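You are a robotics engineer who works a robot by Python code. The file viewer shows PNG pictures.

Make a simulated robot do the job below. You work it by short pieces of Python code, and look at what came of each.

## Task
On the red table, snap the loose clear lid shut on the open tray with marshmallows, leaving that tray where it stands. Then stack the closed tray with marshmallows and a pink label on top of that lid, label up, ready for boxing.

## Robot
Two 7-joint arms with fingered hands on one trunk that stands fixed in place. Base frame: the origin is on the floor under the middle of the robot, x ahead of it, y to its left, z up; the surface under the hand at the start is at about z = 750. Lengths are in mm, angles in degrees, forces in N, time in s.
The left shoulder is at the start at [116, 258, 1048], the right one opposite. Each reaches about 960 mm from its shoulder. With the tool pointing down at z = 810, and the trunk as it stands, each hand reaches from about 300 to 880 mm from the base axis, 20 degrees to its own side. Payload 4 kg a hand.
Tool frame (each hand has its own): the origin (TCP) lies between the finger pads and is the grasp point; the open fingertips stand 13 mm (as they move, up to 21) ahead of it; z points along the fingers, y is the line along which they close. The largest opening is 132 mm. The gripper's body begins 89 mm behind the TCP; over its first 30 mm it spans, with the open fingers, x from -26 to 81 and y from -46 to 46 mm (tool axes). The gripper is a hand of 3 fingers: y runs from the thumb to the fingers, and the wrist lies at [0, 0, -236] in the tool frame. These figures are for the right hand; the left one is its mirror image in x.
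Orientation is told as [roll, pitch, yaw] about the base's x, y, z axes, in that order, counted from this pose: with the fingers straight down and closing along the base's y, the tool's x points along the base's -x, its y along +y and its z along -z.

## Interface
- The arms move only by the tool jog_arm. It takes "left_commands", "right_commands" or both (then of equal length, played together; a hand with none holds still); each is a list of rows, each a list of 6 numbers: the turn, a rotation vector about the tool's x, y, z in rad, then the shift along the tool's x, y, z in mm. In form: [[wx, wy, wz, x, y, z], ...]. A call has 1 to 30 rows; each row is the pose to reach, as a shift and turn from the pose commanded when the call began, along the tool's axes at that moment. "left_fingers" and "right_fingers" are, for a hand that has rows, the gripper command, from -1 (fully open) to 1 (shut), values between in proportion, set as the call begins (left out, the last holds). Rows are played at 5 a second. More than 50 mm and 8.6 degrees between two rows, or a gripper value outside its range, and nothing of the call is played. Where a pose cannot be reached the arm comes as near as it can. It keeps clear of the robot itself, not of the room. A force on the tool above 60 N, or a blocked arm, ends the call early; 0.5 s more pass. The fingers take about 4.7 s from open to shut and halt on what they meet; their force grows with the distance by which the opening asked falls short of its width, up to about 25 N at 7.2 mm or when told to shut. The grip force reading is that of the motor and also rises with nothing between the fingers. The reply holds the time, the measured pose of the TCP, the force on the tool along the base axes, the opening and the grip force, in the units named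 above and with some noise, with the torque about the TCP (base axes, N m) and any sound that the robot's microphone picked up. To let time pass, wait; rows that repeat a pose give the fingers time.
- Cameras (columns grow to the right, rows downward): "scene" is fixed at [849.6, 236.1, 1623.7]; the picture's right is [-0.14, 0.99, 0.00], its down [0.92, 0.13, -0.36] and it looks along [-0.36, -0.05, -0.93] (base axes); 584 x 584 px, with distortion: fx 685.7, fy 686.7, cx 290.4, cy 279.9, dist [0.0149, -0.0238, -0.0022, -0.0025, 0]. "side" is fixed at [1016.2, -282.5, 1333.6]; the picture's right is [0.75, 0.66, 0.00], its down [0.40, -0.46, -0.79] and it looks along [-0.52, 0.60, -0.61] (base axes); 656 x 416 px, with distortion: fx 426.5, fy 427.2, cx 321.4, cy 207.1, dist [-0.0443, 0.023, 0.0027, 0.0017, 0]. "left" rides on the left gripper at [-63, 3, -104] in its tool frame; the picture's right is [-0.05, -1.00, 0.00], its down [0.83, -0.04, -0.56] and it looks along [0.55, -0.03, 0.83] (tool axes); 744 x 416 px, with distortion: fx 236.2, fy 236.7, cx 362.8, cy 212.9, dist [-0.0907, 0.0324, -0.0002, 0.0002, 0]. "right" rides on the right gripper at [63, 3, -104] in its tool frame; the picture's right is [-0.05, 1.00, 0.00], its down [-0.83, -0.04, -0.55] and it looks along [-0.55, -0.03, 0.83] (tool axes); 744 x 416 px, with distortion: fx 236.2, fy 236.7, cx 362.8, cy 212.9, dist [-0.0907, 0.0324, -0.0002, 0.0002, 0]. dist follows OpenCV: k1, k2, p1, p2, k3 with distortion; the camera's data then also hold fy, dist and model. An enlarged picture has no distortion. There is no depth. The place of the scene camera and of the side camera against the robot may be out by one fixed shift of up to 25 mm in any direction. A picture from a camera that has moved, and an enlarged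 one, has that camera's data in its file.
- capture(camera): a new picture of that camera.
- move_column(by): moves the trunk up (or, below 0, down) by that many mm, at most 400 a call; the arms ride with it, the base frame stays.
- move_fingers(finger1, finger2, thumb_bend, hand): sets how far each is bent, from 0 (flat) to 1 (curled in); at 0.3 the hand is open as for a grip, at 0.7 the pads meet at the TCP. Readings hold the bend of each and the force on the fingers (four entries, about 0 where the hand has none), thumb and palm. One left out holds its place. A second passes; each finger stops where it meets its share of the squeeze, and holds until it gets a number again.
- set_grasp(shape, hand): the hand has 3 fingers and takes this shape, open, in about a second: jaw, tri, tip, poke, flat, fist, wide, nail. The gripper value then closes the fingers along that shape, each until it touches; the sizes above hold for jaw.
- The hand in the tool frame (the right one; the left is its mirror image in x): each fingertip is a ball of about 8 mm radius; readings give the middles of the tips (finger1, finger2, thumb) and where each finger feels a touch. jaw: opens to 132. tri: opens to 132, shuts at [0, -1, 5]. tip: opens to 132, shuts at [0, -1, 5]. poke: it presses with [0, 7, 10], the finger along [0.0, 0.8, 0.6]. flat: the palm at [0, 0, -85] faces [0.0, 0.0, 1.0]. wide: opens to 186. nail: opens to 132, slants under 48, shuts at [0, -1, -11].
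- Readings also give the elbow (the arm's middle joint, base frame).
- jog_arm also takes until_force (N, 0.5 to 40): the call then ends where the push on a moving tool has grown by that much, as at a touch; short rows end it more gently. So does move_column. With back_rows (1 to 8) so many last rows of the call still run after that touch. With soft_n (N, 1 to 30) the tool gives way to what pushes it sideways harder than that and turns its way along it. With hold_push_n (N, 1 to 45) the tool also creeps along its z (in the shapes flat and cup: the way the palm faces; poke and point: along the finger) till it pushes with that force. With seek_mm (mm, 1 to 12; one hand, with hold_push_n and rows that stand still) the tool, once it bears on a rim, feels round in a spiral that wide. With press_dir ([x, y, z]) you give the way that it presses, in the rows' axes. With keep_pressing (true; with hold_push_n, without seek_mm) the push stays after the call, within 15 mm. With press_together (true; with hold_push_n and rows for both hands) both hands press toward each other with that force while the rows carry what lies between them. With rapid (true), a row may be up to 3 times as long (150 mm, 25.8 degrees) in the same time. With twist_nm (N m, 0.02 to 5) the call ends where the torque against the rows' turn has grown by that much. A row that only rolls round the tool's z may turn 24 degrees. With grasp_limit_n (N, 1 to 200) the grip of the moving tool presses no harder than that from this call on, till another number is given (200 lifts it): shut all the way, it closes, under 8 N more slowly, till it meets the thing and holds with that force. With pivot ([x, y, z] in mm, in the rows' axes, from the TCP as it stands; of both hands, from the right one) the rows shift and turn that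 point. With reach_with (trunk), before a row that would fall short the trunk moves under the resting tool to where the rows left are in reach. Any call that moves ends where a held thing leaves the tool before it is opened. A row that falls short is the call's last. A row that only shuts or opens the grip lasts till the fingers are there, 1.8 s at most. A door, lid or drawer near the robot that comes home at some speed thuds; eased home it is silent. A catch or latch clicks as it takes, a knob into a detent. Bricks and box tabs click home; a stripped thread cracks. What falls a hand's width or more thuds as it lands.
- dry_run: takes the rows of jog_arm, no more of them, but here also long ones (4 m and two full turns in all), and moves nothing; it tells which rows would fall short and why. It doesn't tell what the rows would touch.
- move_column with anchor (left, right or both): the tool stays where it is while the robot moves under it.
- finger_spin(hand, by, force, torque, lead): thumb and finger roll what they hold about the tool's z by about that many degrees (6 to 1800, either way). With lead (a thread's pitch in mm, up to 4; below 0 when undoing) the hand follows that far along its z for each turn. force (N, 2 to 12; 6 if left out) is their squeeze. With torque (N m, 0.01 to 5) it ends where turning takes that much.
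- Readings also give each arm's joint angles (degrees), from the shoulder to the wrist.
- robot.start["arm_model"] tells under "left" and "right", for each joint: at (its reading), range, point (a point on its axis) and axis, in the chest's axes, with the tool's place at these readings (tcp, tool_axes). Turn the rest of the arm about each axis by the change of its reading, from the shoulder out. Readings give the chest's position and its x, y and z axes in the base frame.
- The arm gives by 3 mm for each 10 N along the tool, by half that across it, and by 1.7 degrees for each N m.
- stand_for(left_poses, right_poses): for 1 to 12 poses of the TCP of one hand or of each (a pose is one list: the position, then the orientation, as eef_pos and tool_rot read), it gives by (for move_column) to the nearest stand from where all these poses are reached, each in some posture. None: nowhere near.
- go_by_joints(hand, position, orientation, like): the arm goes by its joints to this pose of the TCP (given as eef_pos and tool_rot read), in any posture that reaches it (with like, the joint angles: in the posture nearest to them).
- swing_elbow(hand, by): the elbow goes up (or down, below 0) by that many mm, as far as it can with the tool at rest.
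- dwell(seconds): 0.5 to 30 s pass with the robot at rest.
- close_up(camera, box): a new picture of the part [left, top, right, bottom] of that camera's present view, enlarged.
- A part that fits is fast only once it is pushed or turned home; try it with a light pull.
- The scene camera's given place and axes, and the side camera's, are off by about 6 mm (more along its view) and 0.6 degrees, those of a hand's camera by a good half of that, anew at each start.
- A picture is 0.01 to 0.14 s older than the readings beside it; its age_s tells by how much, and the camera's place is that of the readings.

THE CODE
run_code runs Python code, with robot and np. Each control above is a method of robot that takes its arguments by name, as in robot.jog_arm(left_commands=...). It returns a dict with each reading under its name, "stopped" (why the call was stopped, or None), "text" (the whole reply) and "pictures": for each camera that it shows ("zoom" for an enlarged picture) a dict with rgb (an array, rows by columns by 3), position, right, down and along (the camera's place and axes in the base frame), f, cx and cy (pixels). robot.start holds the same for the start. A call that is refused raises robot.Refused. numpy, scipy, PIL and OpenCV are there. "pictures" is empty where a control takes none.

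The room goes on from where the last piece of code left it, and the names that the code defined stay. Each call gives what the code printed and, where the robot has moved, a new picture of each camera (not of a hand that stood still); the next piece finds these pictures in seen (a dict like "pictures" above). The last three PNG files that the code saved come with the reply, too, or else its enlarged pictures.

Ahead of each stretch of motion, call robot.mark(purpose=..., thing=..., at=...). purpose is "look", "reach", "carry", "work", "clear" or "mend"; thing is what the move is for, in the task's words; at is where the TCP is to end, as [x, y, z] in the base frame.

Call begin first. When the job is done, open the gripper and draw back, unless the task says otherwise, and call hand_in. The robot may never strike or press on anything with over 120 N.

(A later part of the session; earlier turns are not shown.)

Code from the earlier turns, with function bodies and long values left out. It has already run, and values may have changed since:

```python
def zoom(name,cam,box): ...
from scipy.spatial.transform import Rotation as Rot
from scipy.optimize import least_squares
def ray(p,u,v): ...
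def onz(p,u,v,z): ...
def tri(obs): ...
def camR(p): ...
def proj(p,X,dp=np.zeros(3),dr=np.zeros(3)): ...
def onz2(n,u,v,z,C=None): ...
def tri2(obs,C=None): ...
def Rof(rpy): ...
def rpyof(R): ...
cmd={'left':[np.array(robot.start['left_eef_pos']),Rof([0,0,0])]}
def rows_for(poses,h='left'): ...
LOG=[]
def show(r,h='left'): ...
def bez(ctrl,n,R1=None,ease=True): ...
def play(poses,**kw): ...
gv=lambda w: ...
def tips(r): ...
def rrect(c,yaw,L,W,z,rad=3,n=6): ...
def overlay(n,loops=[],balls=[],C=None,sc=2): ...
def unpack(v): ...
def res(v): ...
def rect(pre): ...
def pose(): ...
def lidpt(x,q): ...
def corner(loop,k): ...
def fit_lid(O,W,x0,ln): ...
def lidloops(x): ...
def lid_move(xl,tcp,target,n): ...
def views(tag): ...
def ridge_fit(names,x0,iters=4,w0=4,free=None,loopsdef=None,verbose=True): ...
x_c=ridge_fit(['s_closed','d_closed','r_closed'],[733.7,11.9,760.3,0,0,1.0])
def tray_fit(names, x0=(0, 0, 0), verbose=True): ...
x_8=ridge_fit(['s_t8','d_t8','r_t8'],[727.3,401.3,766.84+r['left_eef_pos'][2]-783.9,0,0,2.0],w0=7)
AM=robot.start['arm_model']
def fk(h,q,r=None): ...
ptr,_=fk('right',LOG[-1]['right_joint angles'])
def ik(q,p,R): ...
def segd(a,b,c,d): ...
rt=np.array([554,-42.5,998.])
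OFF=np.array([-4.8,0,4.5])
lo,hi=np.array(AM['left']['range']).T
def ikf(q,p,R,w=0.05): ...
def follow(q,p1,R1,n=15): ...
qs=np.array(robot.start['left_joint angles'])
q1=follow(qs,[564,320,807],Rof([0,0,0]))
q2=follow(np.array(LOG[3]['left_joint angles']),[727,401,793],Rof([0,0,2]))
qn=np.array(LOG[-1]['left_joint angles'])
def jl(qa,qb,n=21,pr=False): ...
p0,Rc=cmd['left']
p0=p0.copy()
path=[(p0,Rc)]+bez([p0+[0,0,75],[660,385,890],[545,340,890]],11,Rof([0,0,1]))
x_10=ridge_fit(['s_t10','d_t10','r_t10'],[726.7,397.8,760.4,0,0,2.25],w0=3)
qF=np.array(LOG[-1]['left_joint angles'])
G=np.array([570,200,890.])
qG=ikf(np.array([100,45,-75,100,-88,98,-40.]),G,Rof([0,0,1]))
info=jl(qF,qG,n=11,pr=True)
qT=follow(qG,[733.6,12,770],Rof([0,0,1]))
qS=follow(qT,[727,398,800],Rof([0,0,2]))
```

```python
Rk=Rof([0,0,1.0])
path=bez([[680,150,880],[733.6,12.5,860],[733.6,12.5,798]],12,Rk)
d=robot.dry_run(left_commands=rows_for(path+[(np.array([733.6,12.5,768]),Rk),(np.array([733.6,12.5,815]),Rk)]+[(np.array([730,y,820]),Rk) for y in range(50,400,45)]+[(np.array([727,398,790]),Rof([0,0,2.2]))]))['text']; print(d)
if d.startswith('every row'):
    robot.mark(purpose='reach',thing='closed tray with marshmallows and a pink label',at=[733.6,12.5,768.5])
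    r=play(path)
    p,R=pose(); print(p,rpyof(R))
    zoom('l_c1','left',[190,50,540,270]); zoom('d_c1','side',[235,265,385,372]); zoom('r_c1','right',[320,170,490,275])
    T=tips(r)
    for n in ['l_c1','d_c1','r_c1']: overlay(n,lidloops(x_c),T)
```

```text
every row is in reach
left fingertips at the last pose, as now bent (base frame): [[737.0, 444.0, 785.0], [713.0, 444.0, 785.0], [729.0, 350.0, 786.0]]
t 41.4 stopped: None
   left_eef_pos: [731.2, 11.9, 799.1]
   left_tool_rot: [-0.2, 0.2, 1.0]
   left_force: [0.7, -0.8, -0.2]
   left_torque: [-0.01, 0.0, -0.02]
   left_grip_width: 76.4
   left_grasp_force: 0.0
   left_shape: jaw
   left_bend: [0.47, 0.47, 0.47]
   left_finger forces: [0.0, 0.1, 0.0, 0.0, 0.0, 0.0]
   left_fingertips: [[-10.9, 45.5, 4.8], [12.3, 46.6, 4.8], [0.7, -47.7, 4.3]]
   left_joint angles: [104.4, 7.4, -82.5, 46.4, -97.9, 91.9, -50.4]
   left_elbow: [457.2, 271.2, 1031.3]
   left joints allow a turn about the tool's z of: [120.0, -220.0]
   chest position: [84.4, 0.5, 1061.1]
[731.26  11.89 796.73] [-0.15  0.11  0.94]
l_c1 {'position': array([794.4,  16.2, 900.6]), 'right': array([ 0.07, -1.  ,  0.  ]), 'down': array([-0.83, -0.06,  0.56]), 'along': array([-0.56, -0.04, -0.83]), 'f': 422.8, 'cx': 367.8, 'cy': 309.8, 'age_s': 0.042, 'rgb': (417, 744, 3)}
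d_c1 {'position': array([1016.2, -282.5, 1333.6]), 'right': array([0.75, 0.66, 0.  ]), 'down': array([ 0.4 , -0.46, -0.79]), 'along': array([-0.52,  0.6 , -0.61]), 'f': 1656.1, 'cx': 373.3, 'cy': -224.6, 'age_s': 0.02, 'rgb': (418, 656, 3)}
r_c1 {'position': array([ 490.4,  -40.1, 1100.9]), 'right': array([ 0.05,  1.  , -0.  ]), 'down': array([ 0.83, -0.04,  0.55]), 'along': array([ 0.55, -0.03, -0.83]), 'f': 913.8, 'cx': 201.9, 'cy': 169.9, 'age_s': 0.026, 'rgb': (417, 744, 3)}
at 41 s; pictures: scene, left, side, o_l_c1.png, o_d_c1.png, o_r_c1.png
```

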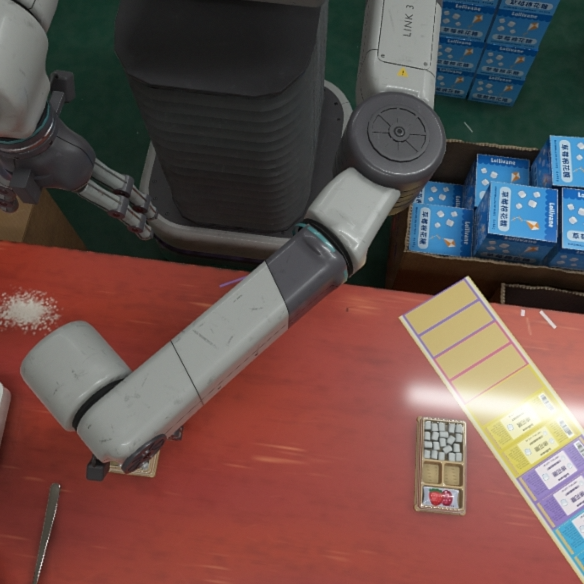

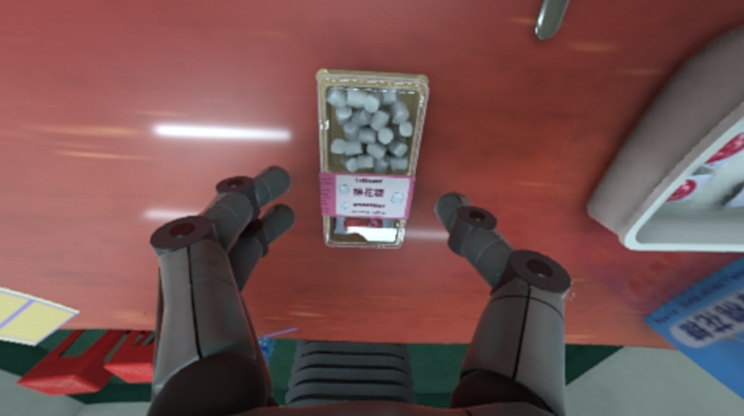

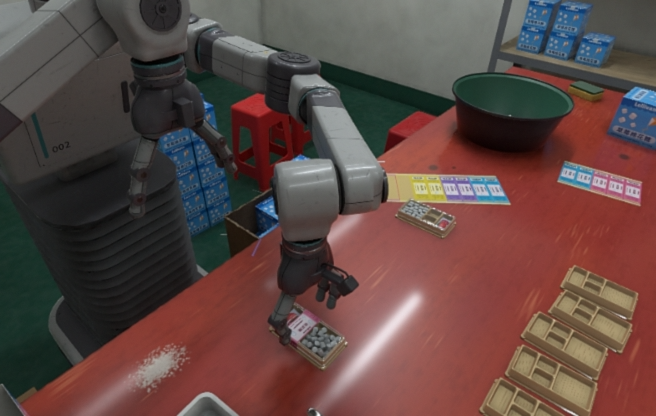

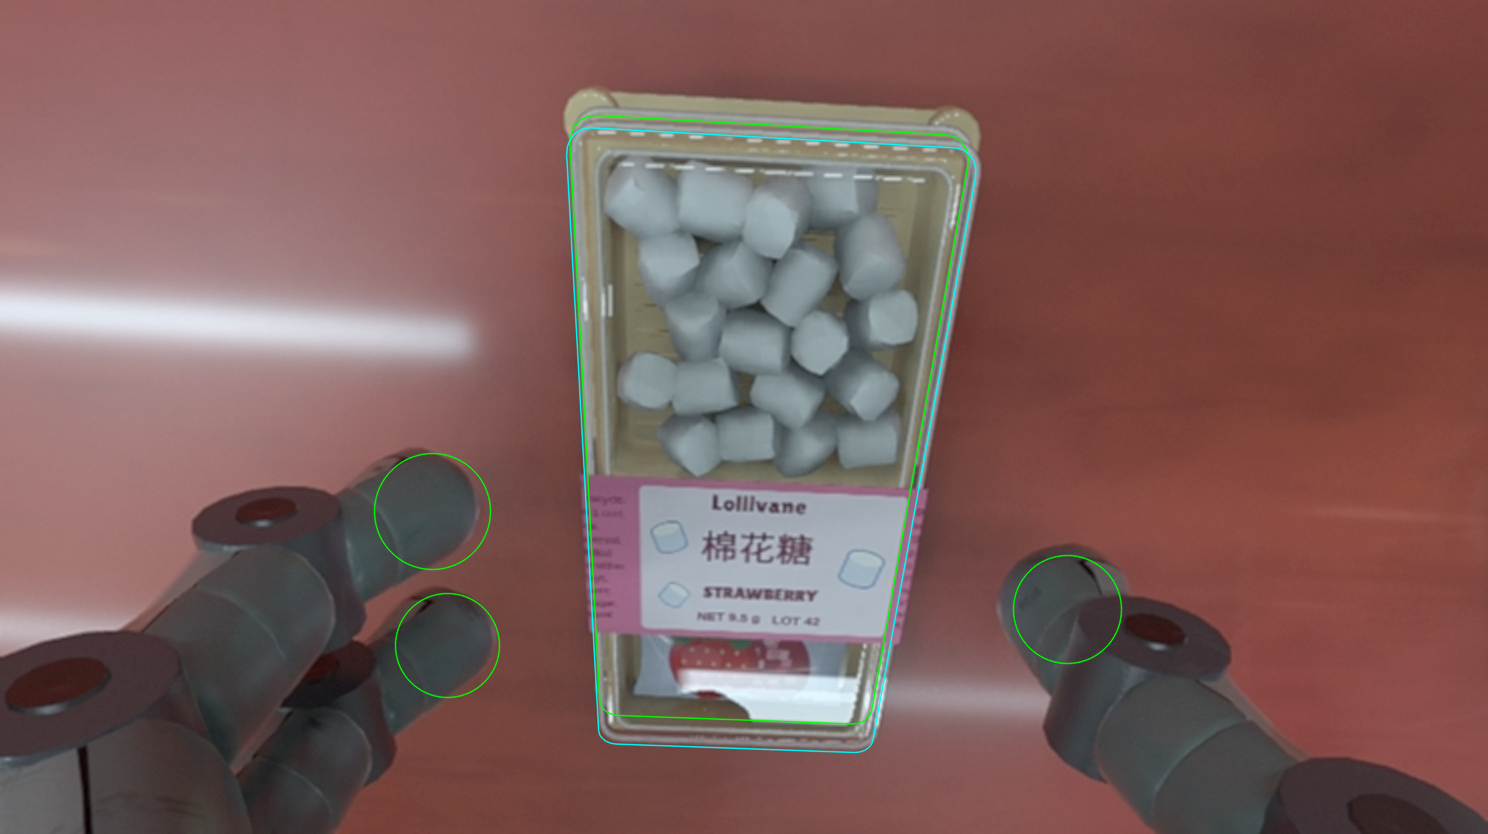

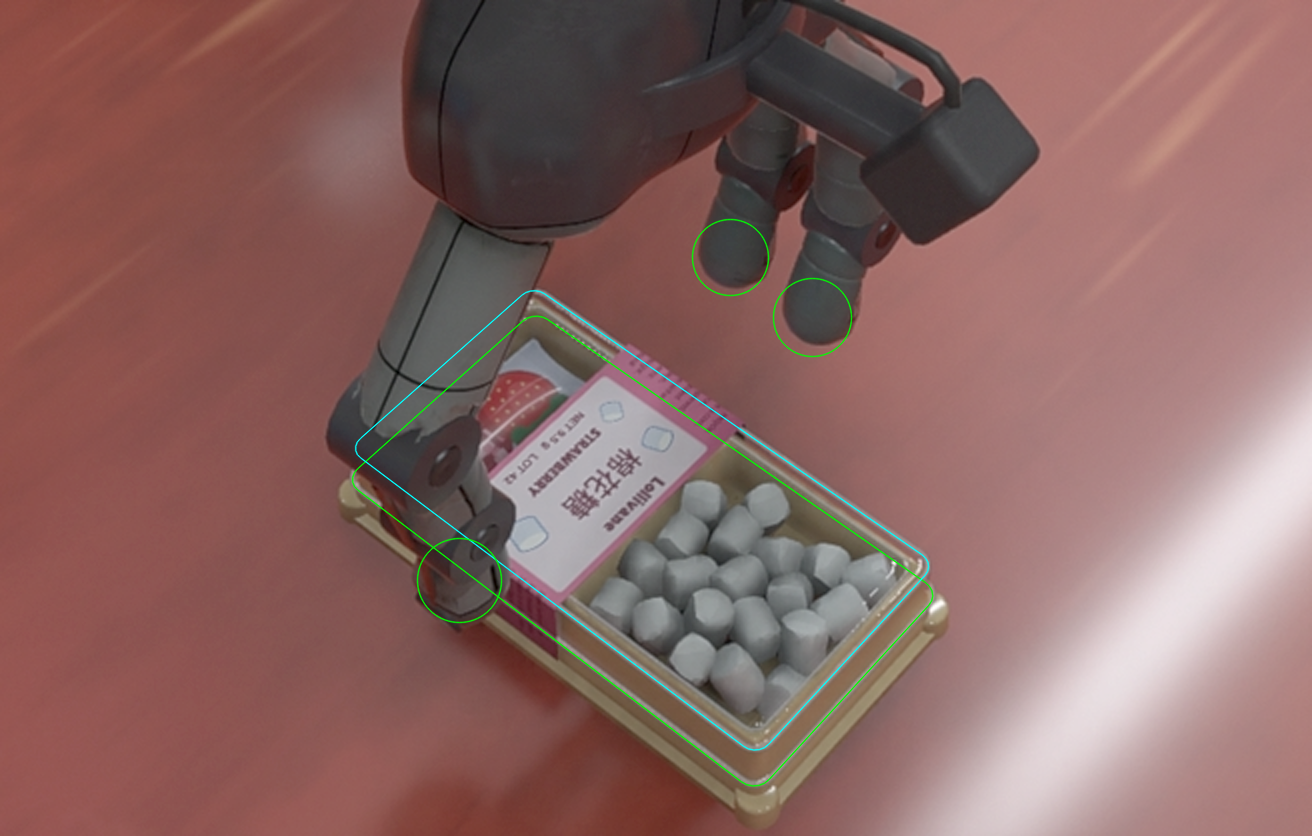

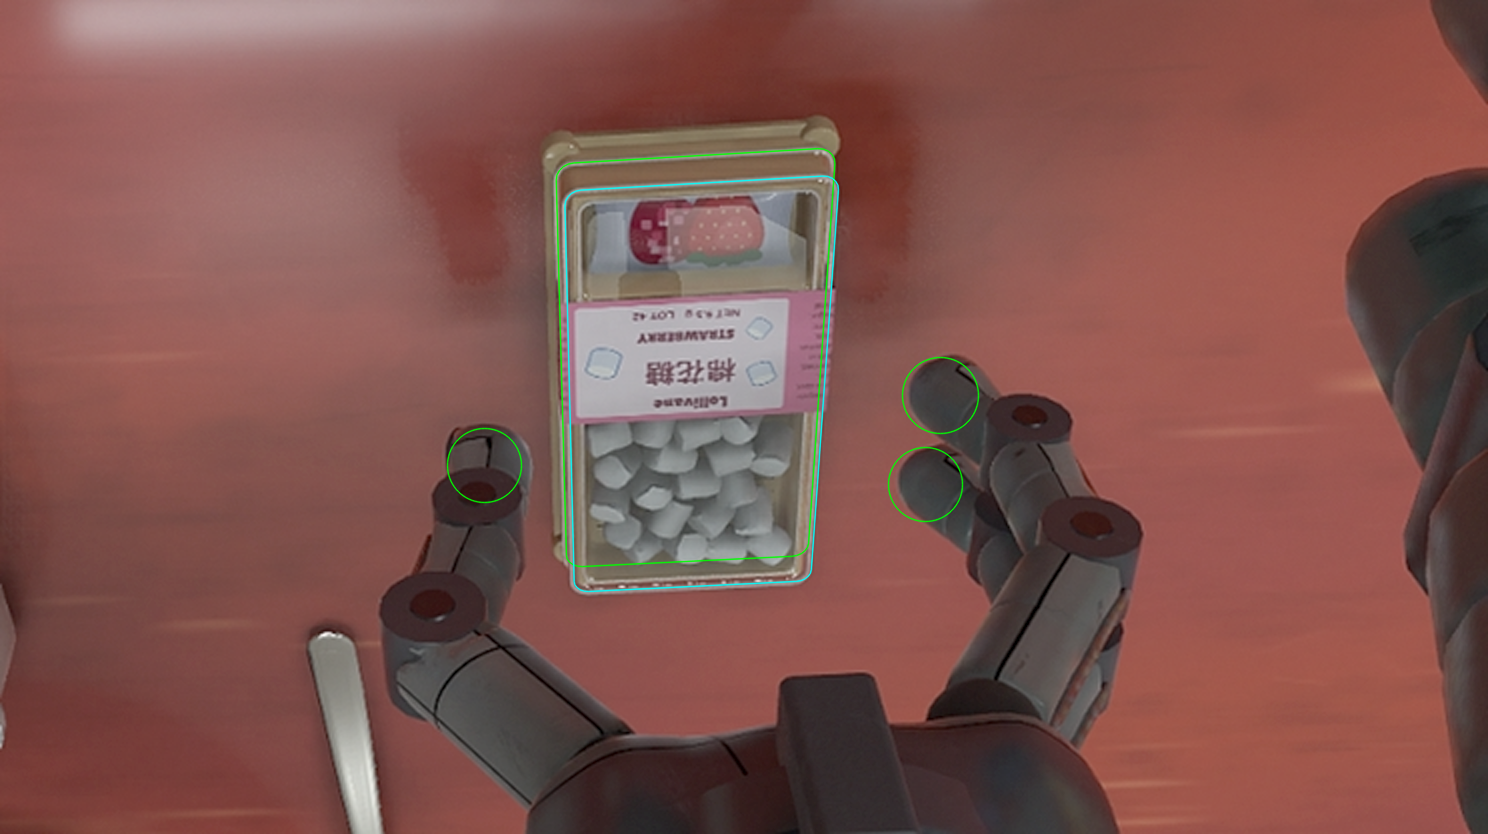

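```python
p0,Rc=cmd['left']; p0=p0.copy()
robot.mark(purpose='reach',thing='closed tray with marshmallows and a pink label',at=[733.6,12.2,768])
r=play(bez([p0+[2.2,-0.2,-10],p0+[2.2,-0.2,-30.5]],6),until_force=3)
p,R=pose(); print(p,rpyof(R))
zoom('l_c2','left',[200,70,540,290]); zoom('d_c2','side',[250,297,366,372]); zoom('r_c2','right',[330,175,470,255])
T=tips(r); print(T)
for n in ['l_c2','d_c2','r_c2']: overlay(n,lidloops(x_c),T)
```

```text
t 43.3 stopped: None
   left_eef_pos: [734.8, 11.4, 766.0]
   left_tool_rot: [0.0, 0.1, 1.0]
   left_force: [1.0, 0.0, 0.3]
   left_torque: [0.02, 0.05, -0.01]
   left_grip_width: 76.4
   left_grasp_force: 0.0
   left_shape: jaw
   left_bend: [0.47, 0.47, 0.47]
   left_finger forces: [0.0, 0.0, 0.0, 0.0, 0.0, 0.0]
   left_fingertips: [[-10.9, 45.5, 4.8], [12.3, 46.6, 4.8], [0.7, -47.7, 4.3]]
   left_joint angles: [102.2, 6.5, -83.4, 44.4, -98.7, 89.4, -51.5]
   left_elbow: [454.6, 264.4, 1018.0]
   left joints allow a turn about the tool's z of: [120.0, -220.0]
   chest position: [84.4, 0.5, 1061.1]
[735.36  11.19 764.52] [-0.04  0.11  0.85]
l_c2 {'position': array([798.5,  15.2, 868.4]), 'right': array([ 0.07, -1.  ,  0.  ]), 'down': array([-0.83, -0.06,  0.56]), 'along': array([-0.56, -0.04, -0.83]), 'f': 423.7, 'cx': 358.0, 'cy': 271.4, 'age_s': 0.049, 'rgb': (417, 744, 3)}
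d_c2 {'position': array([1016.2, -282.5, 1333.6]), 'right': array([0.75, 0.66, 0.  ]), 'down': array([ 0.4 , -0.46, -0.79]), 'along': array([-0.52,  0.6 , -0.61]), 'f': 2359.3, 'cx': 403.5, 'cy': -496.9, 'age_s': 0.027, 'rgb': (418, 656, 3)}
r_c2 {'position': array([ 490.4,  -40.1, 1101. ]), 'right': array([ 0.05,  1.  , -0.  ]), 'down': array([ 0.83, -0.04,  0.55]), 'along': array([ 0.55, -0.03, -0.83]), 'f': 1208.5, 'cx': 176.7, 'cy': 197.5, 'age_s': 0.034, 'rgb': (417, 744, 3)}
[[744.9   57.08 761.18]
 [721.68  57.78 761.22]
 [734.93 -36.31 761.7 ]]
at 43 s; pictures: scene, left, side, o_l_c2.png, o_d_c2.png, o_r_c2.png
```

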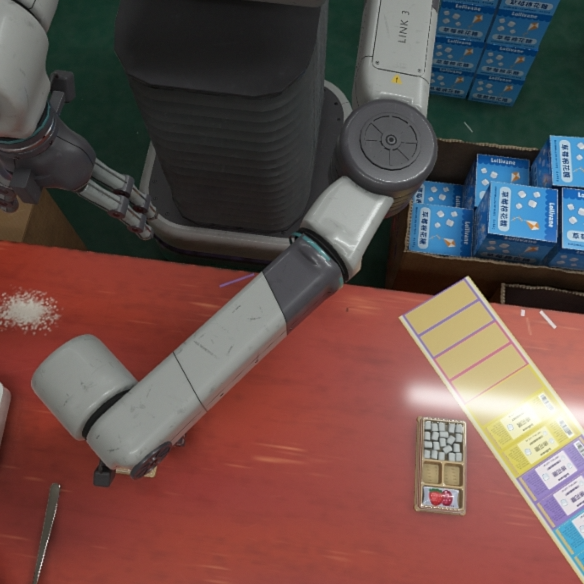

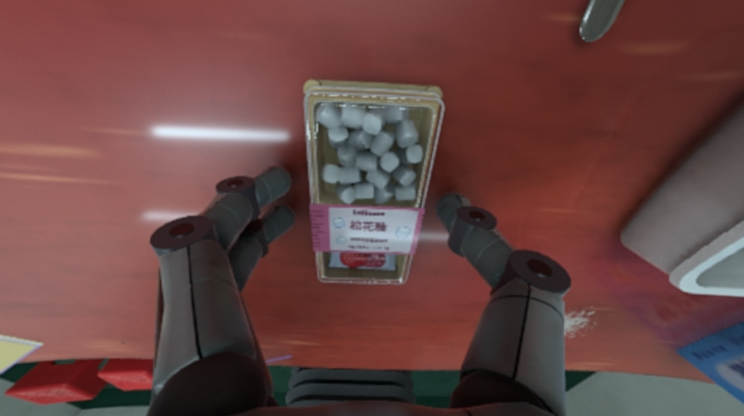

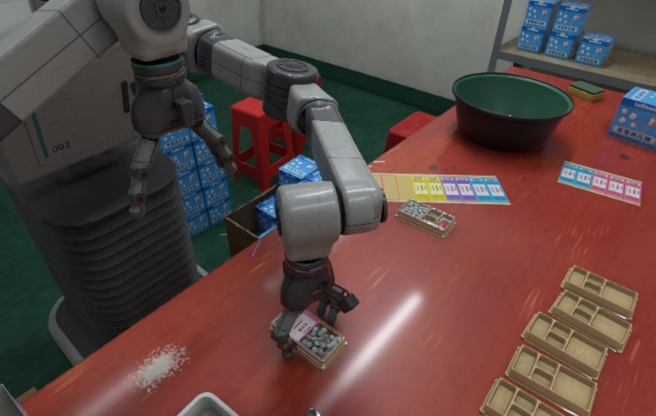

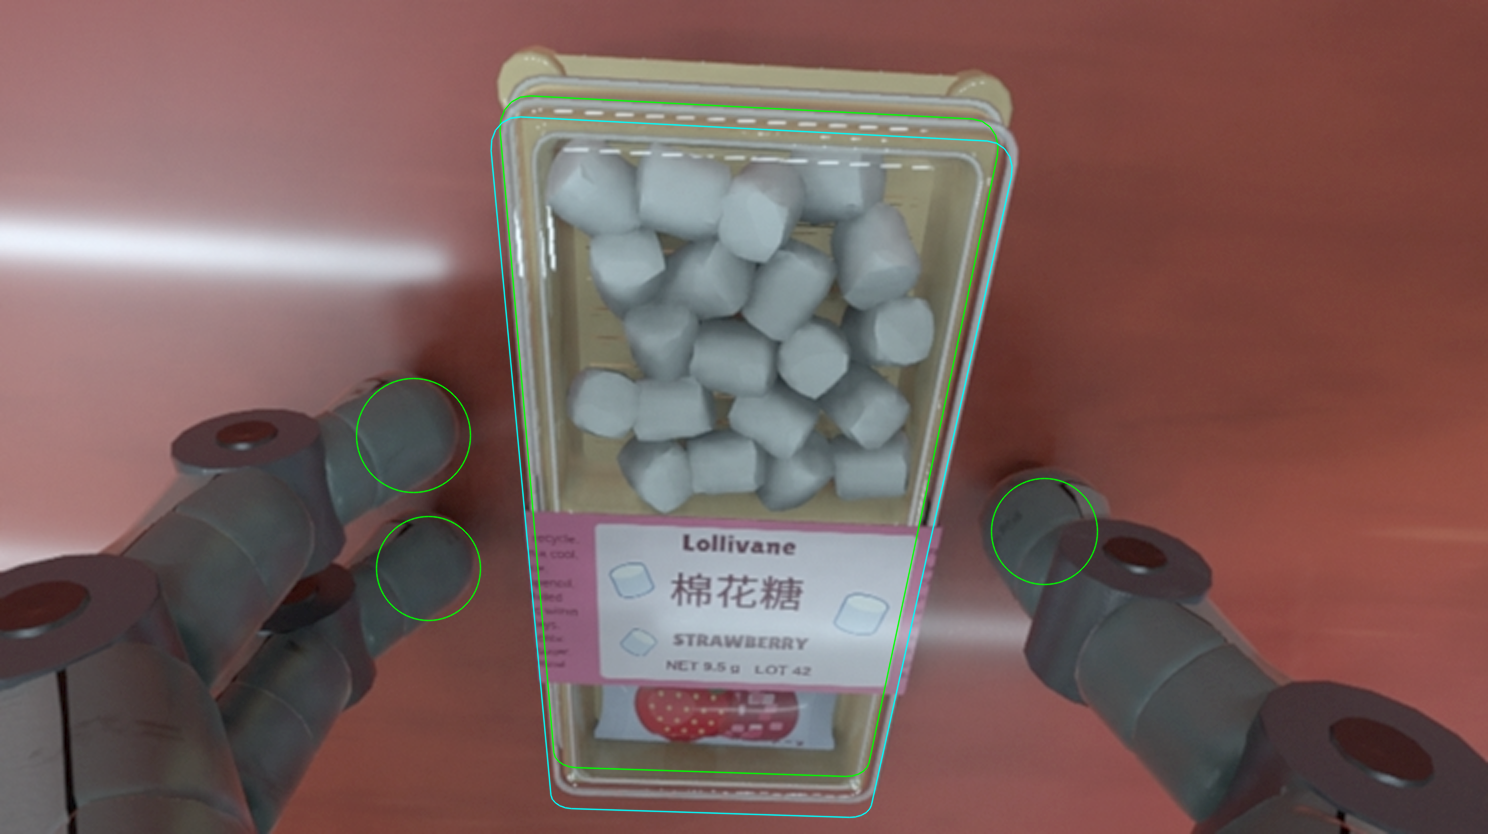

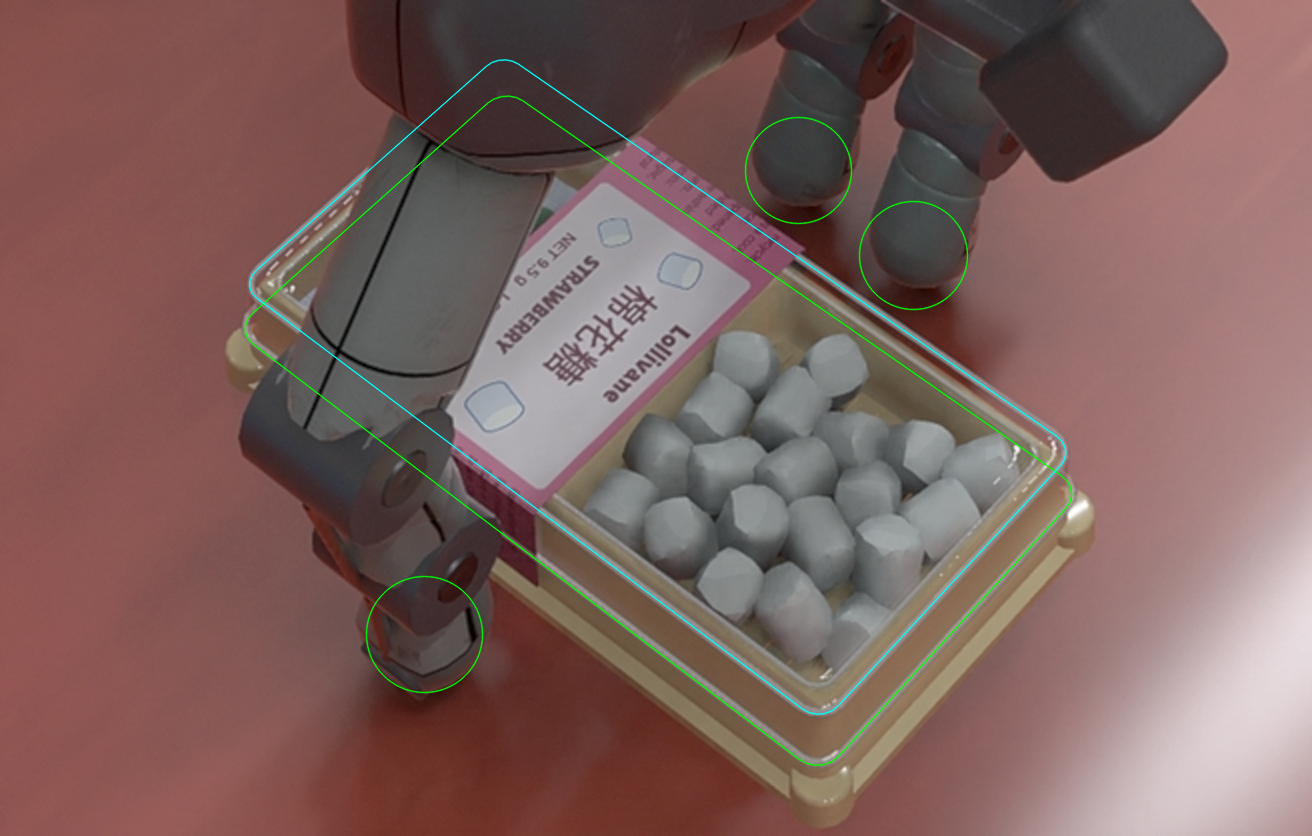

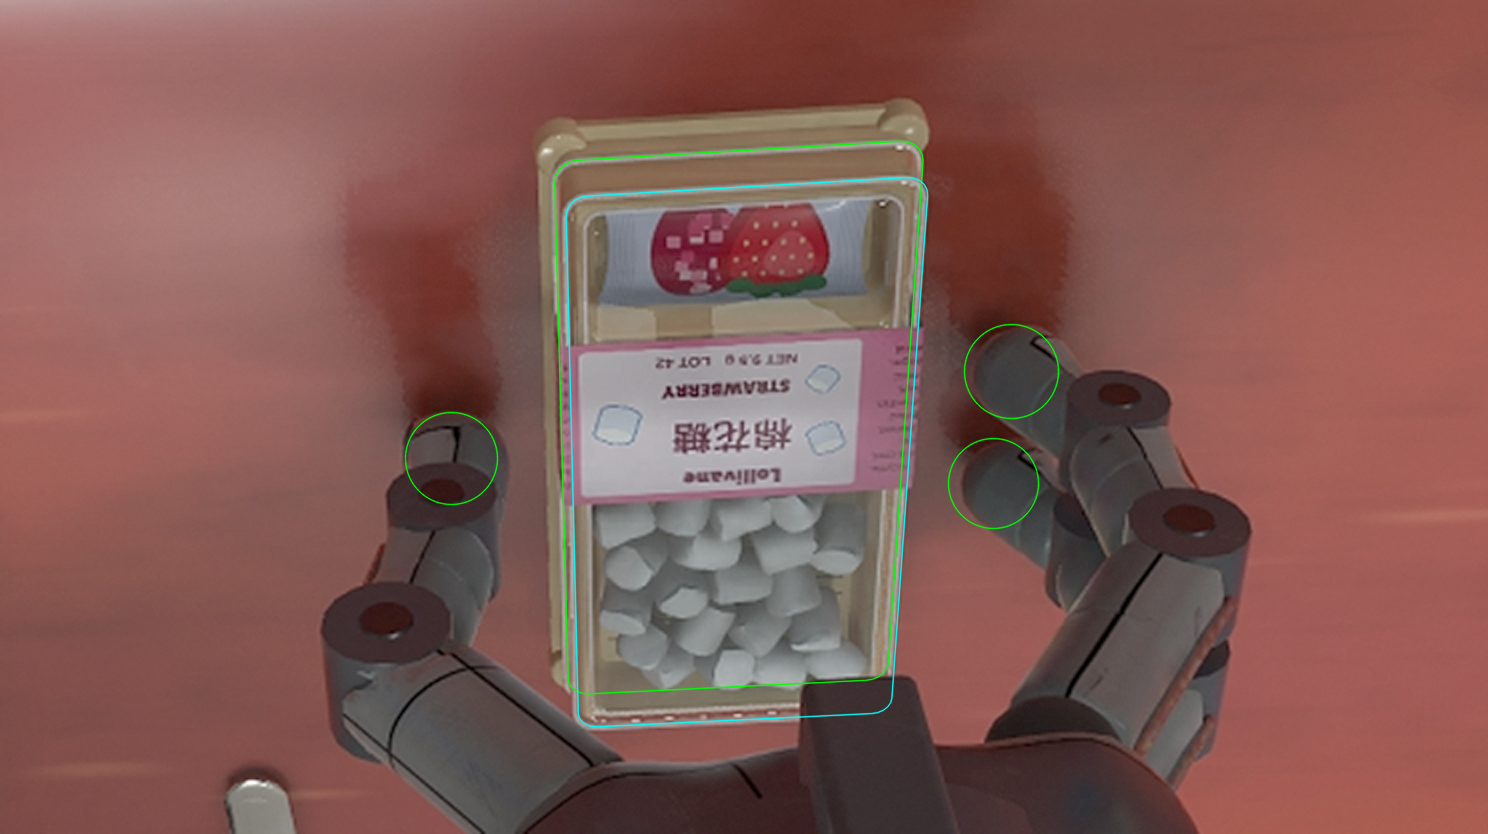

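```python
p0,Rc=cmd['left']; p0=p0.copy()
robot.mark(purpose='reach',thing='closed tray with marshmallows and a pink label',at=[733.6,12.2,768.5])
r=play([(p0+[0,0,1.2],Rc)]+[(p0+[0,0,2],Rc)]*5,left_fingers=1.0,grasp_limit_n=8)
zoom('l_c3','left',[200,70,540,290]); zoom('d_c3','side',[250,297,366,372]); zoom('r_c3','right',[330,175,470,255])
x_c3=ridge_fit(['d_c3','r_c3'],x_c,w0=4)
for n in ['l_c3','d_c3','r_c3']: overlay(n,lidloops(x_c3),sc=1)
```

```text
t 45.0 stopped: None
   left_eef_pos: [737.1, 11.8, 771.2]
   left_tool_rot: [-0.1, 0.1, 1.0]
   left_force: [1.2, 0.6, 0.0]
   left_mean force: [0.04, -0.16, 0.06]
   left_torque: [0.02, 0.01, -0.03]
   left_grip_width: 54.3
   left_grasp_force: 7.9
   left_shape: jaw
   left_bend: [0.54, 0.53, 0.54]
   left_finger forces: [3.3, 3.5, 0.0, 0.0, 6.7, 0.1]
   left_fingertips: [[-11.6, 35.6, 5.1], [12.3, 35.5, 4.4], [-0.3, -34.9, 4.4]]
   left_touch: [[-11.9, 29.4, 5.2], [11.2, 29.3, 4.2], [0.3, -28.6, 3.4]]
   left_joint angles: [102.5, 6.6, -83.3, 44.3, -98.6, 89.6, -51.6]
   left_elbow: [451.1, 267.2, 1019.0]
   left joints allow a turn about the tool's z of: [120.0, -220.0]
   chest position: [84.4, 0.5, 1061.1]
l_c3 {'position': array([798.6,  17.2, 872.7]), 'right': array([ 0.07, -1.  ,  0.  ]), 'down': array([-0.83, -0.06,  0.56]), 'along': array([-0.55, -0.04, -0.83]), 'f': 423.7, 'cx': 358.0, 'cy': 271.4, 'age_s': 0.029, 'rgb': (417, 744, 3)}
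d_c3 {'position': array([1016.2, -282.5, 1333.6]), 'right': array([0.75, 0.66, 0.  ]), 'down': array([ 0.4 , -0.46, -0.79]), 'along': array([-0.52,  0.6 , -0.61]), 'f': 2359.3, 'cx': 403.5, 'cy': -496.9, 'age_s': 0.04, 'rgb': (418, 656, 3)}
r_c3 {'position': array([ 490.4,  -40.1, 1100.9]), 'right': array([ 0.05,  1.  , -0.  ]), 'down': array([ 0.83, -0.04,  0.55]), 'along': array([ 0.55, -0.03, -0.83]), 'f': 1208.5, 'cx': 176.7, 'cy': 197.5, 'age_s': 0.047, 'rgb': (417, 744, 3)}
fit [733.54  12.19 760.82  -1.05   0.21   1.37] [83, 122] med 0.3
at 45 s; pictures: scene, left, side, o_l_c3.png, o_d_c3.png, o_r_c3.png
```

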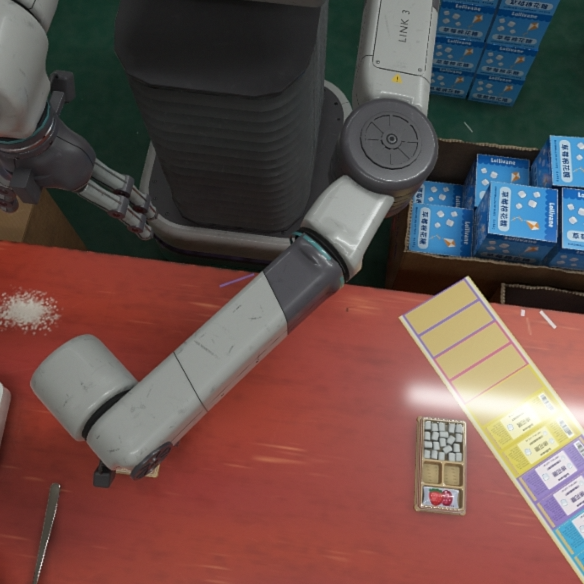

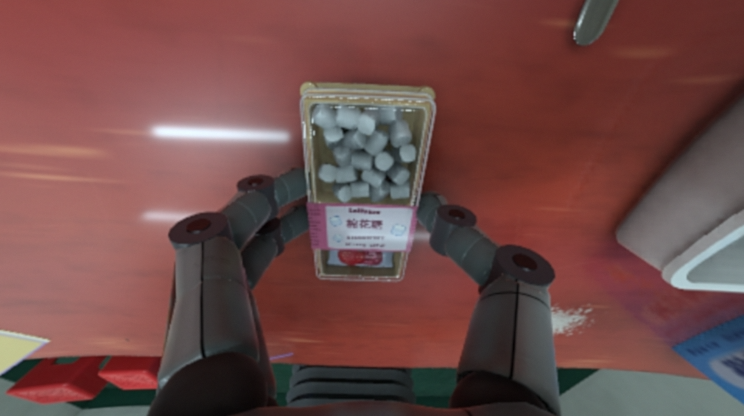

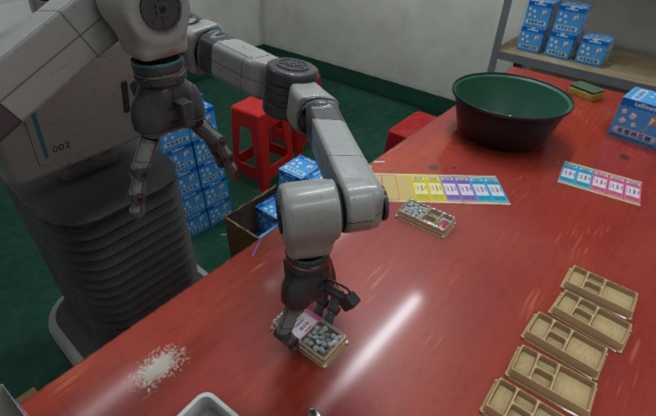

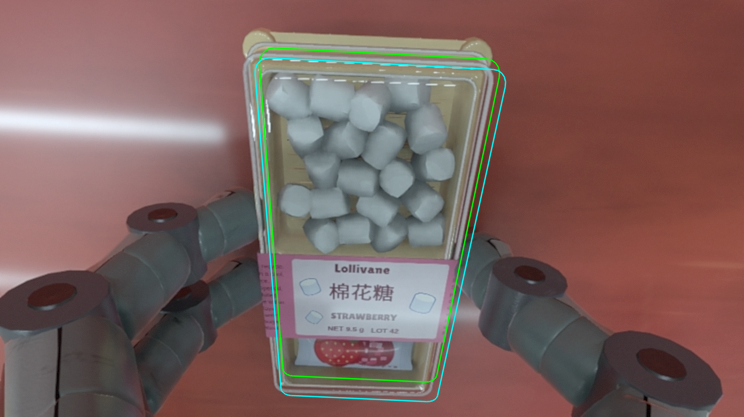

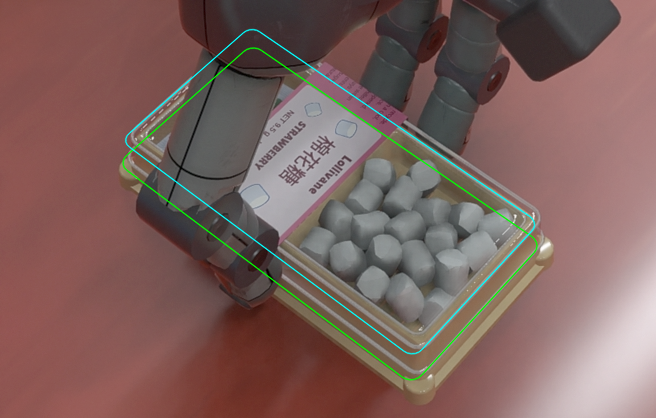

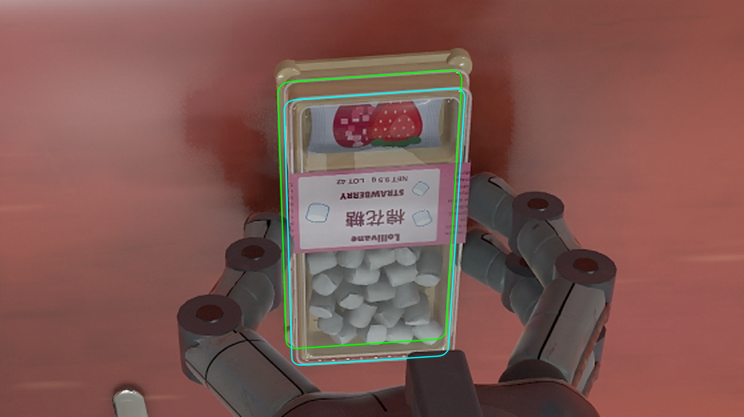

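```python
x_c3=ridge_fit(['d_c3','r_c3'],x_c+[0,2,0,0,0,0],w0=3)
assert abs(x_c3[1]-13.8)<1.5
p0,Rc=cmd['left']; p0=p0.copy(); d=np.array([726.6-x_c3[0],397.8-x_c3[1],0])
Rs=Rof([0,0,1.0+2.22-x_c3[5]])
robot.mark(purpose='carry',thing='closed tray with marshmallows and a pink label',at=[727,397,789])
r=play(bez([p0+[0,0,65],p0+d+[0,0,75],p0+d+[0,0,30]],19,Rs))
views('k1')
x_k=ridge_fit(['s_k1','d_k1','r_k1'],[726.6,397.8,790,0,0,2.2],w0=7)
for n in ['r_k1','d_k1','s_k1']: overlay(n,lidloops(x_k))
```

```text
fit [733.47  14.67 760.92  -0.45   0.22   1.63] [112, 169] med 0.32
t 49.8 stopped: None
   left_eef_pos: [729.8, 395.7, 799.2]
   left_tool_rot: [0.1, 0.0, 1.4]
   left_force: [-0.1, 0.2, -0.2]
   left_torque: [0.03, 0.02, -0.01]
   left_grip_width: 53.9
   left_grasp_force: 8.2
   left_shape: jaw
   left_bend: [0.54, 0.53, 0.54]
   left_finger forces: [3.8, 3.7, 0.0, 0.0, 7.4, 0.1]
   left_fingertips: [[-11.6, 35.6, 5.1], [12.3, 35.5, 4.4], [0.1, -35.0, 4.2]]
   left_touch: [[-11.9, 29.2, 5.3], [11.1, 29.3, 4.9], [0.0, -28.6, 3.4]]
   left_joint angles: [102.4, 48.4, -80.1, 58.8, -96.4, 92.2, -78.7]
   left_elbow: [362.9, 493.6, 1031.3]
   left joints allow a turn about the tool's z of: [90.0, -250.0]
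   chest position: [83.0, -0.1, 1060.7]
fit [727.16 397.47 789.84  -0.31  -0.06   1.87] [120, 146, 76] med 0.52
at 50 s; pictures: scene, left, side, o_r_k1.png, o_d_k1.png, o_s_k1.png
```

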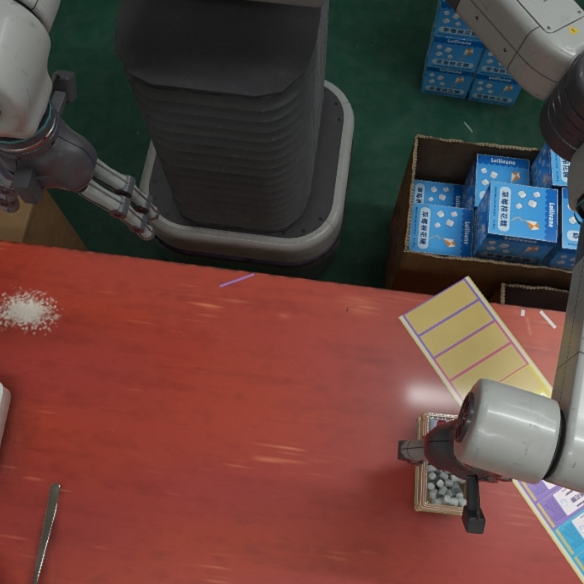

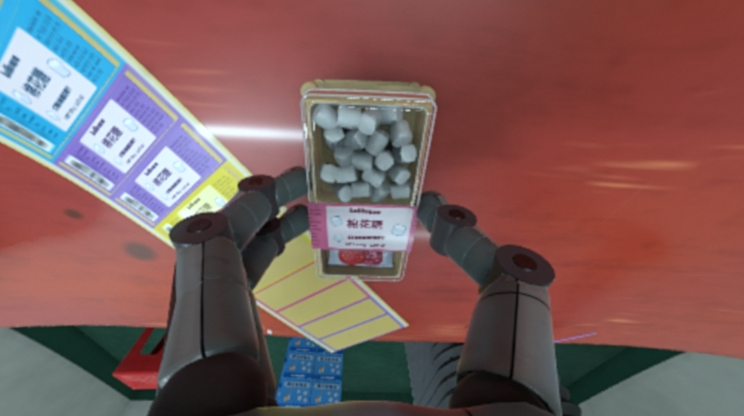

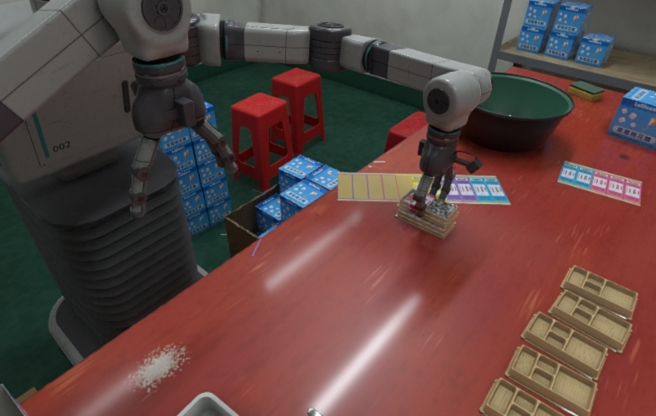

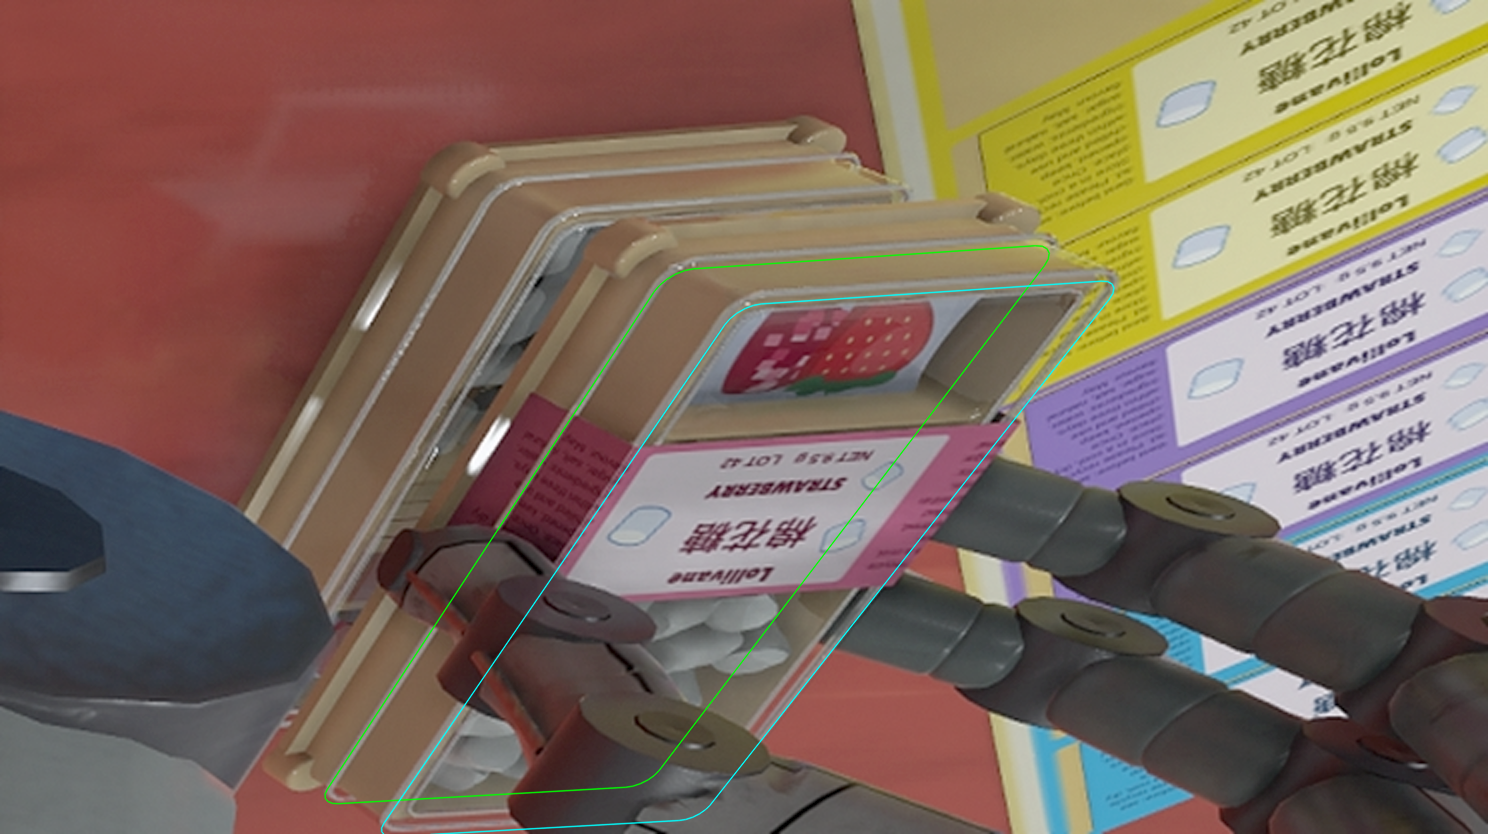

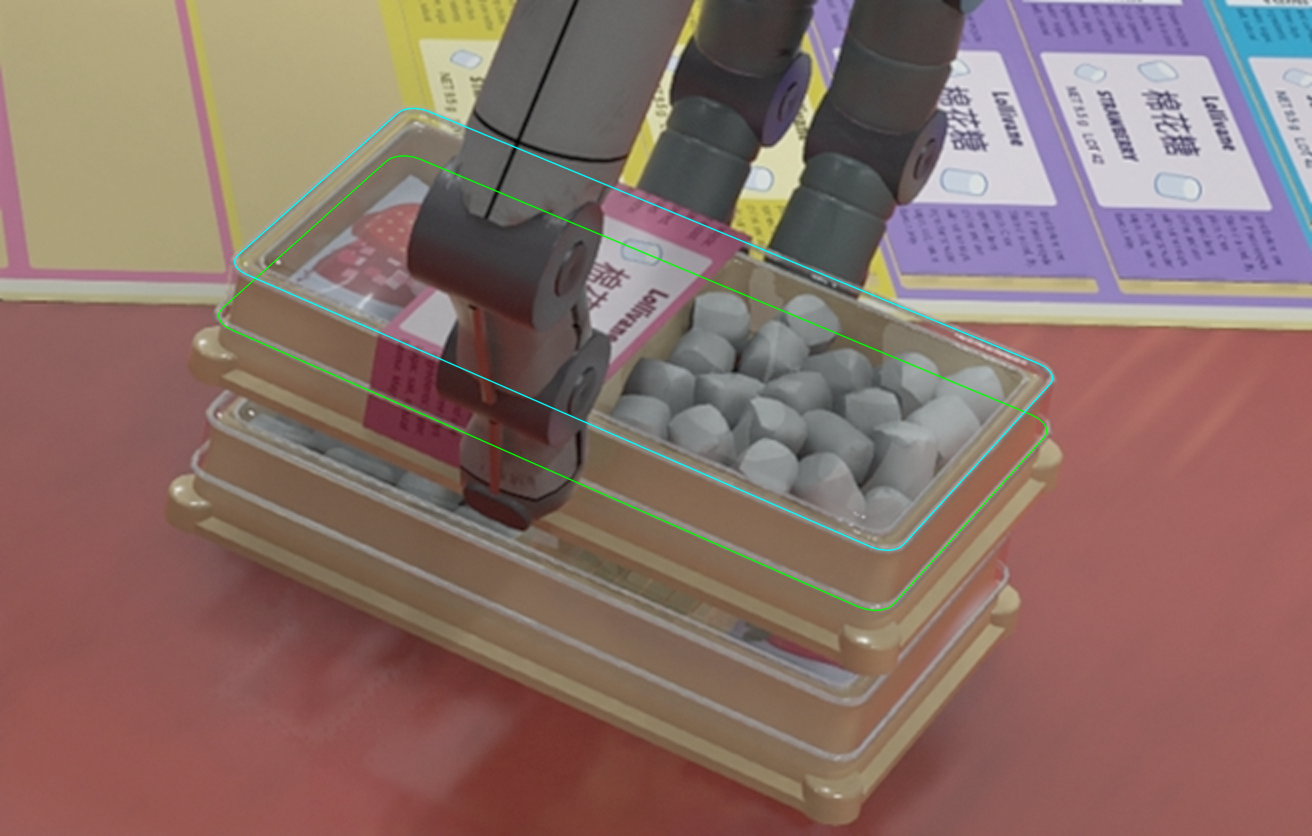

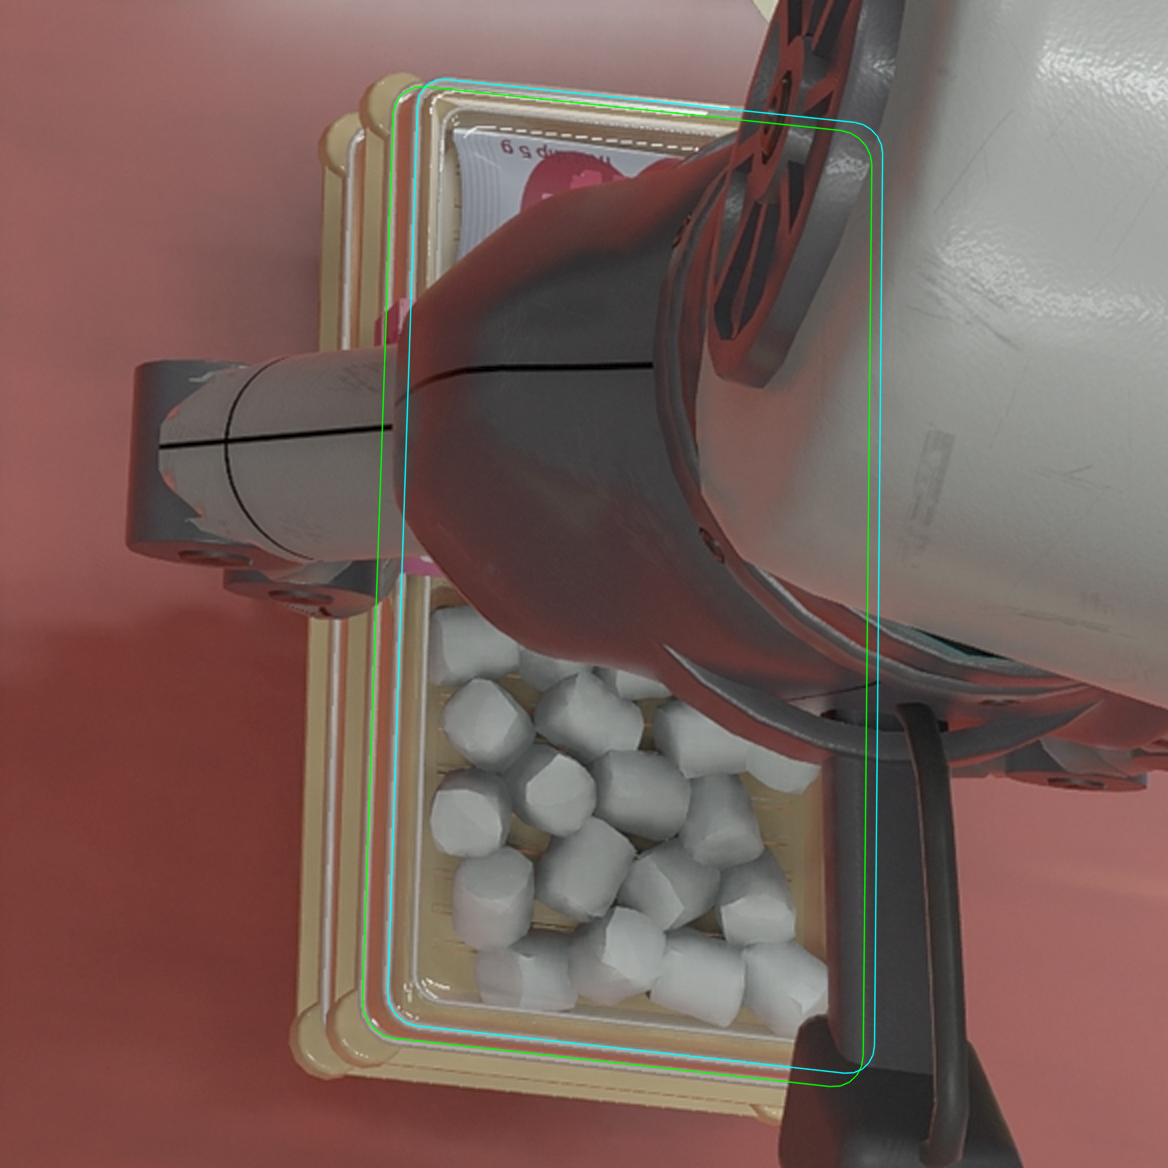

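```python
p0,Rc=cmd['left']; p0=p0.copy()
R2=Rot.from_euler('z',0.35,degrees=True).as_matrix()@Rc
dz=[1.5,3.5,5.3,6.6,7.6,8.5,9.3,10.1,10.9,11.7,12.5,13.3]
robot.mark(purpose='carry',thing='closed tray with marshmallows and a pink label',at=[728.5,396.5,790])
r=play([(p0+np.array([-0.9,0.5,0])*min(1,(i+1)/2)+[0,0,-z],R2) for i,z in enumerate(dz)],until_force=2.5)
views('k2')
x_k2=ridge_fit(['s_k2','d_k2','r_k2'],[726.7,397.7,780.5,0,0,2.2],w0=5)
for n in ['r_k2','d_k2','s_k2']: overlay(n,lidloops(x_k2),sc=1)
```

```text
t 52.6 stopped: stopped in row 11 (left hand): the force on the tool changed by as much as was asked; the commanded pose now lies on the row's line, as far along as the tool got
   left_eef_pos: [729.0, 396.6, 790.2]
   left_tool_rot: [0.1, 0.2, 1.9]
   left_force: [0.1, 0.5, 1.2]
   left_torque: [0.01, -0.03, -0.04]
   left_grip_width: 54.0
   left_grasp_force: 8.5
   left_shape: jaw
   left_bend: [0.54, 0.53, 0.54]
   left_finger forces: [3.9, 4.0, 0.0, 0.0, 7.5, 0.0]
   left_fingertips: [[-11.6, 35.6, 5.1], [11.9, 35.8, 5.0], [0.1, -35.0, 4.2]]
   left_touch: [[-12.0, 29.6, 4.9], [10.6, 28.9, 5.1], [0.1, -29.5, 4.4]]
   left_joint angles: [101.6, 48.4, -80.2, 58.8, -96.5, 91.4, -78.2]
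   left_elbow: [362.5, 492.6, 1026.3]
   left joints allow a turn about the tool's z of: [90.0, -250.0]
   chest position: [82.9, -0.1, 1060.7]
   stopped in row 11 (left hand): the force on the tool changed by as much as was asked; the commanded pose now lies on the row's line, as far along as the tool got
fit [726.49 397.44 780.89  -0.2   -0.01   2.42] [129, 149, 79] med 0.48
at 53 s; pictures: scene, left, side, o_r_k2.png, o_d_k2.png, o_s_k2.png
```

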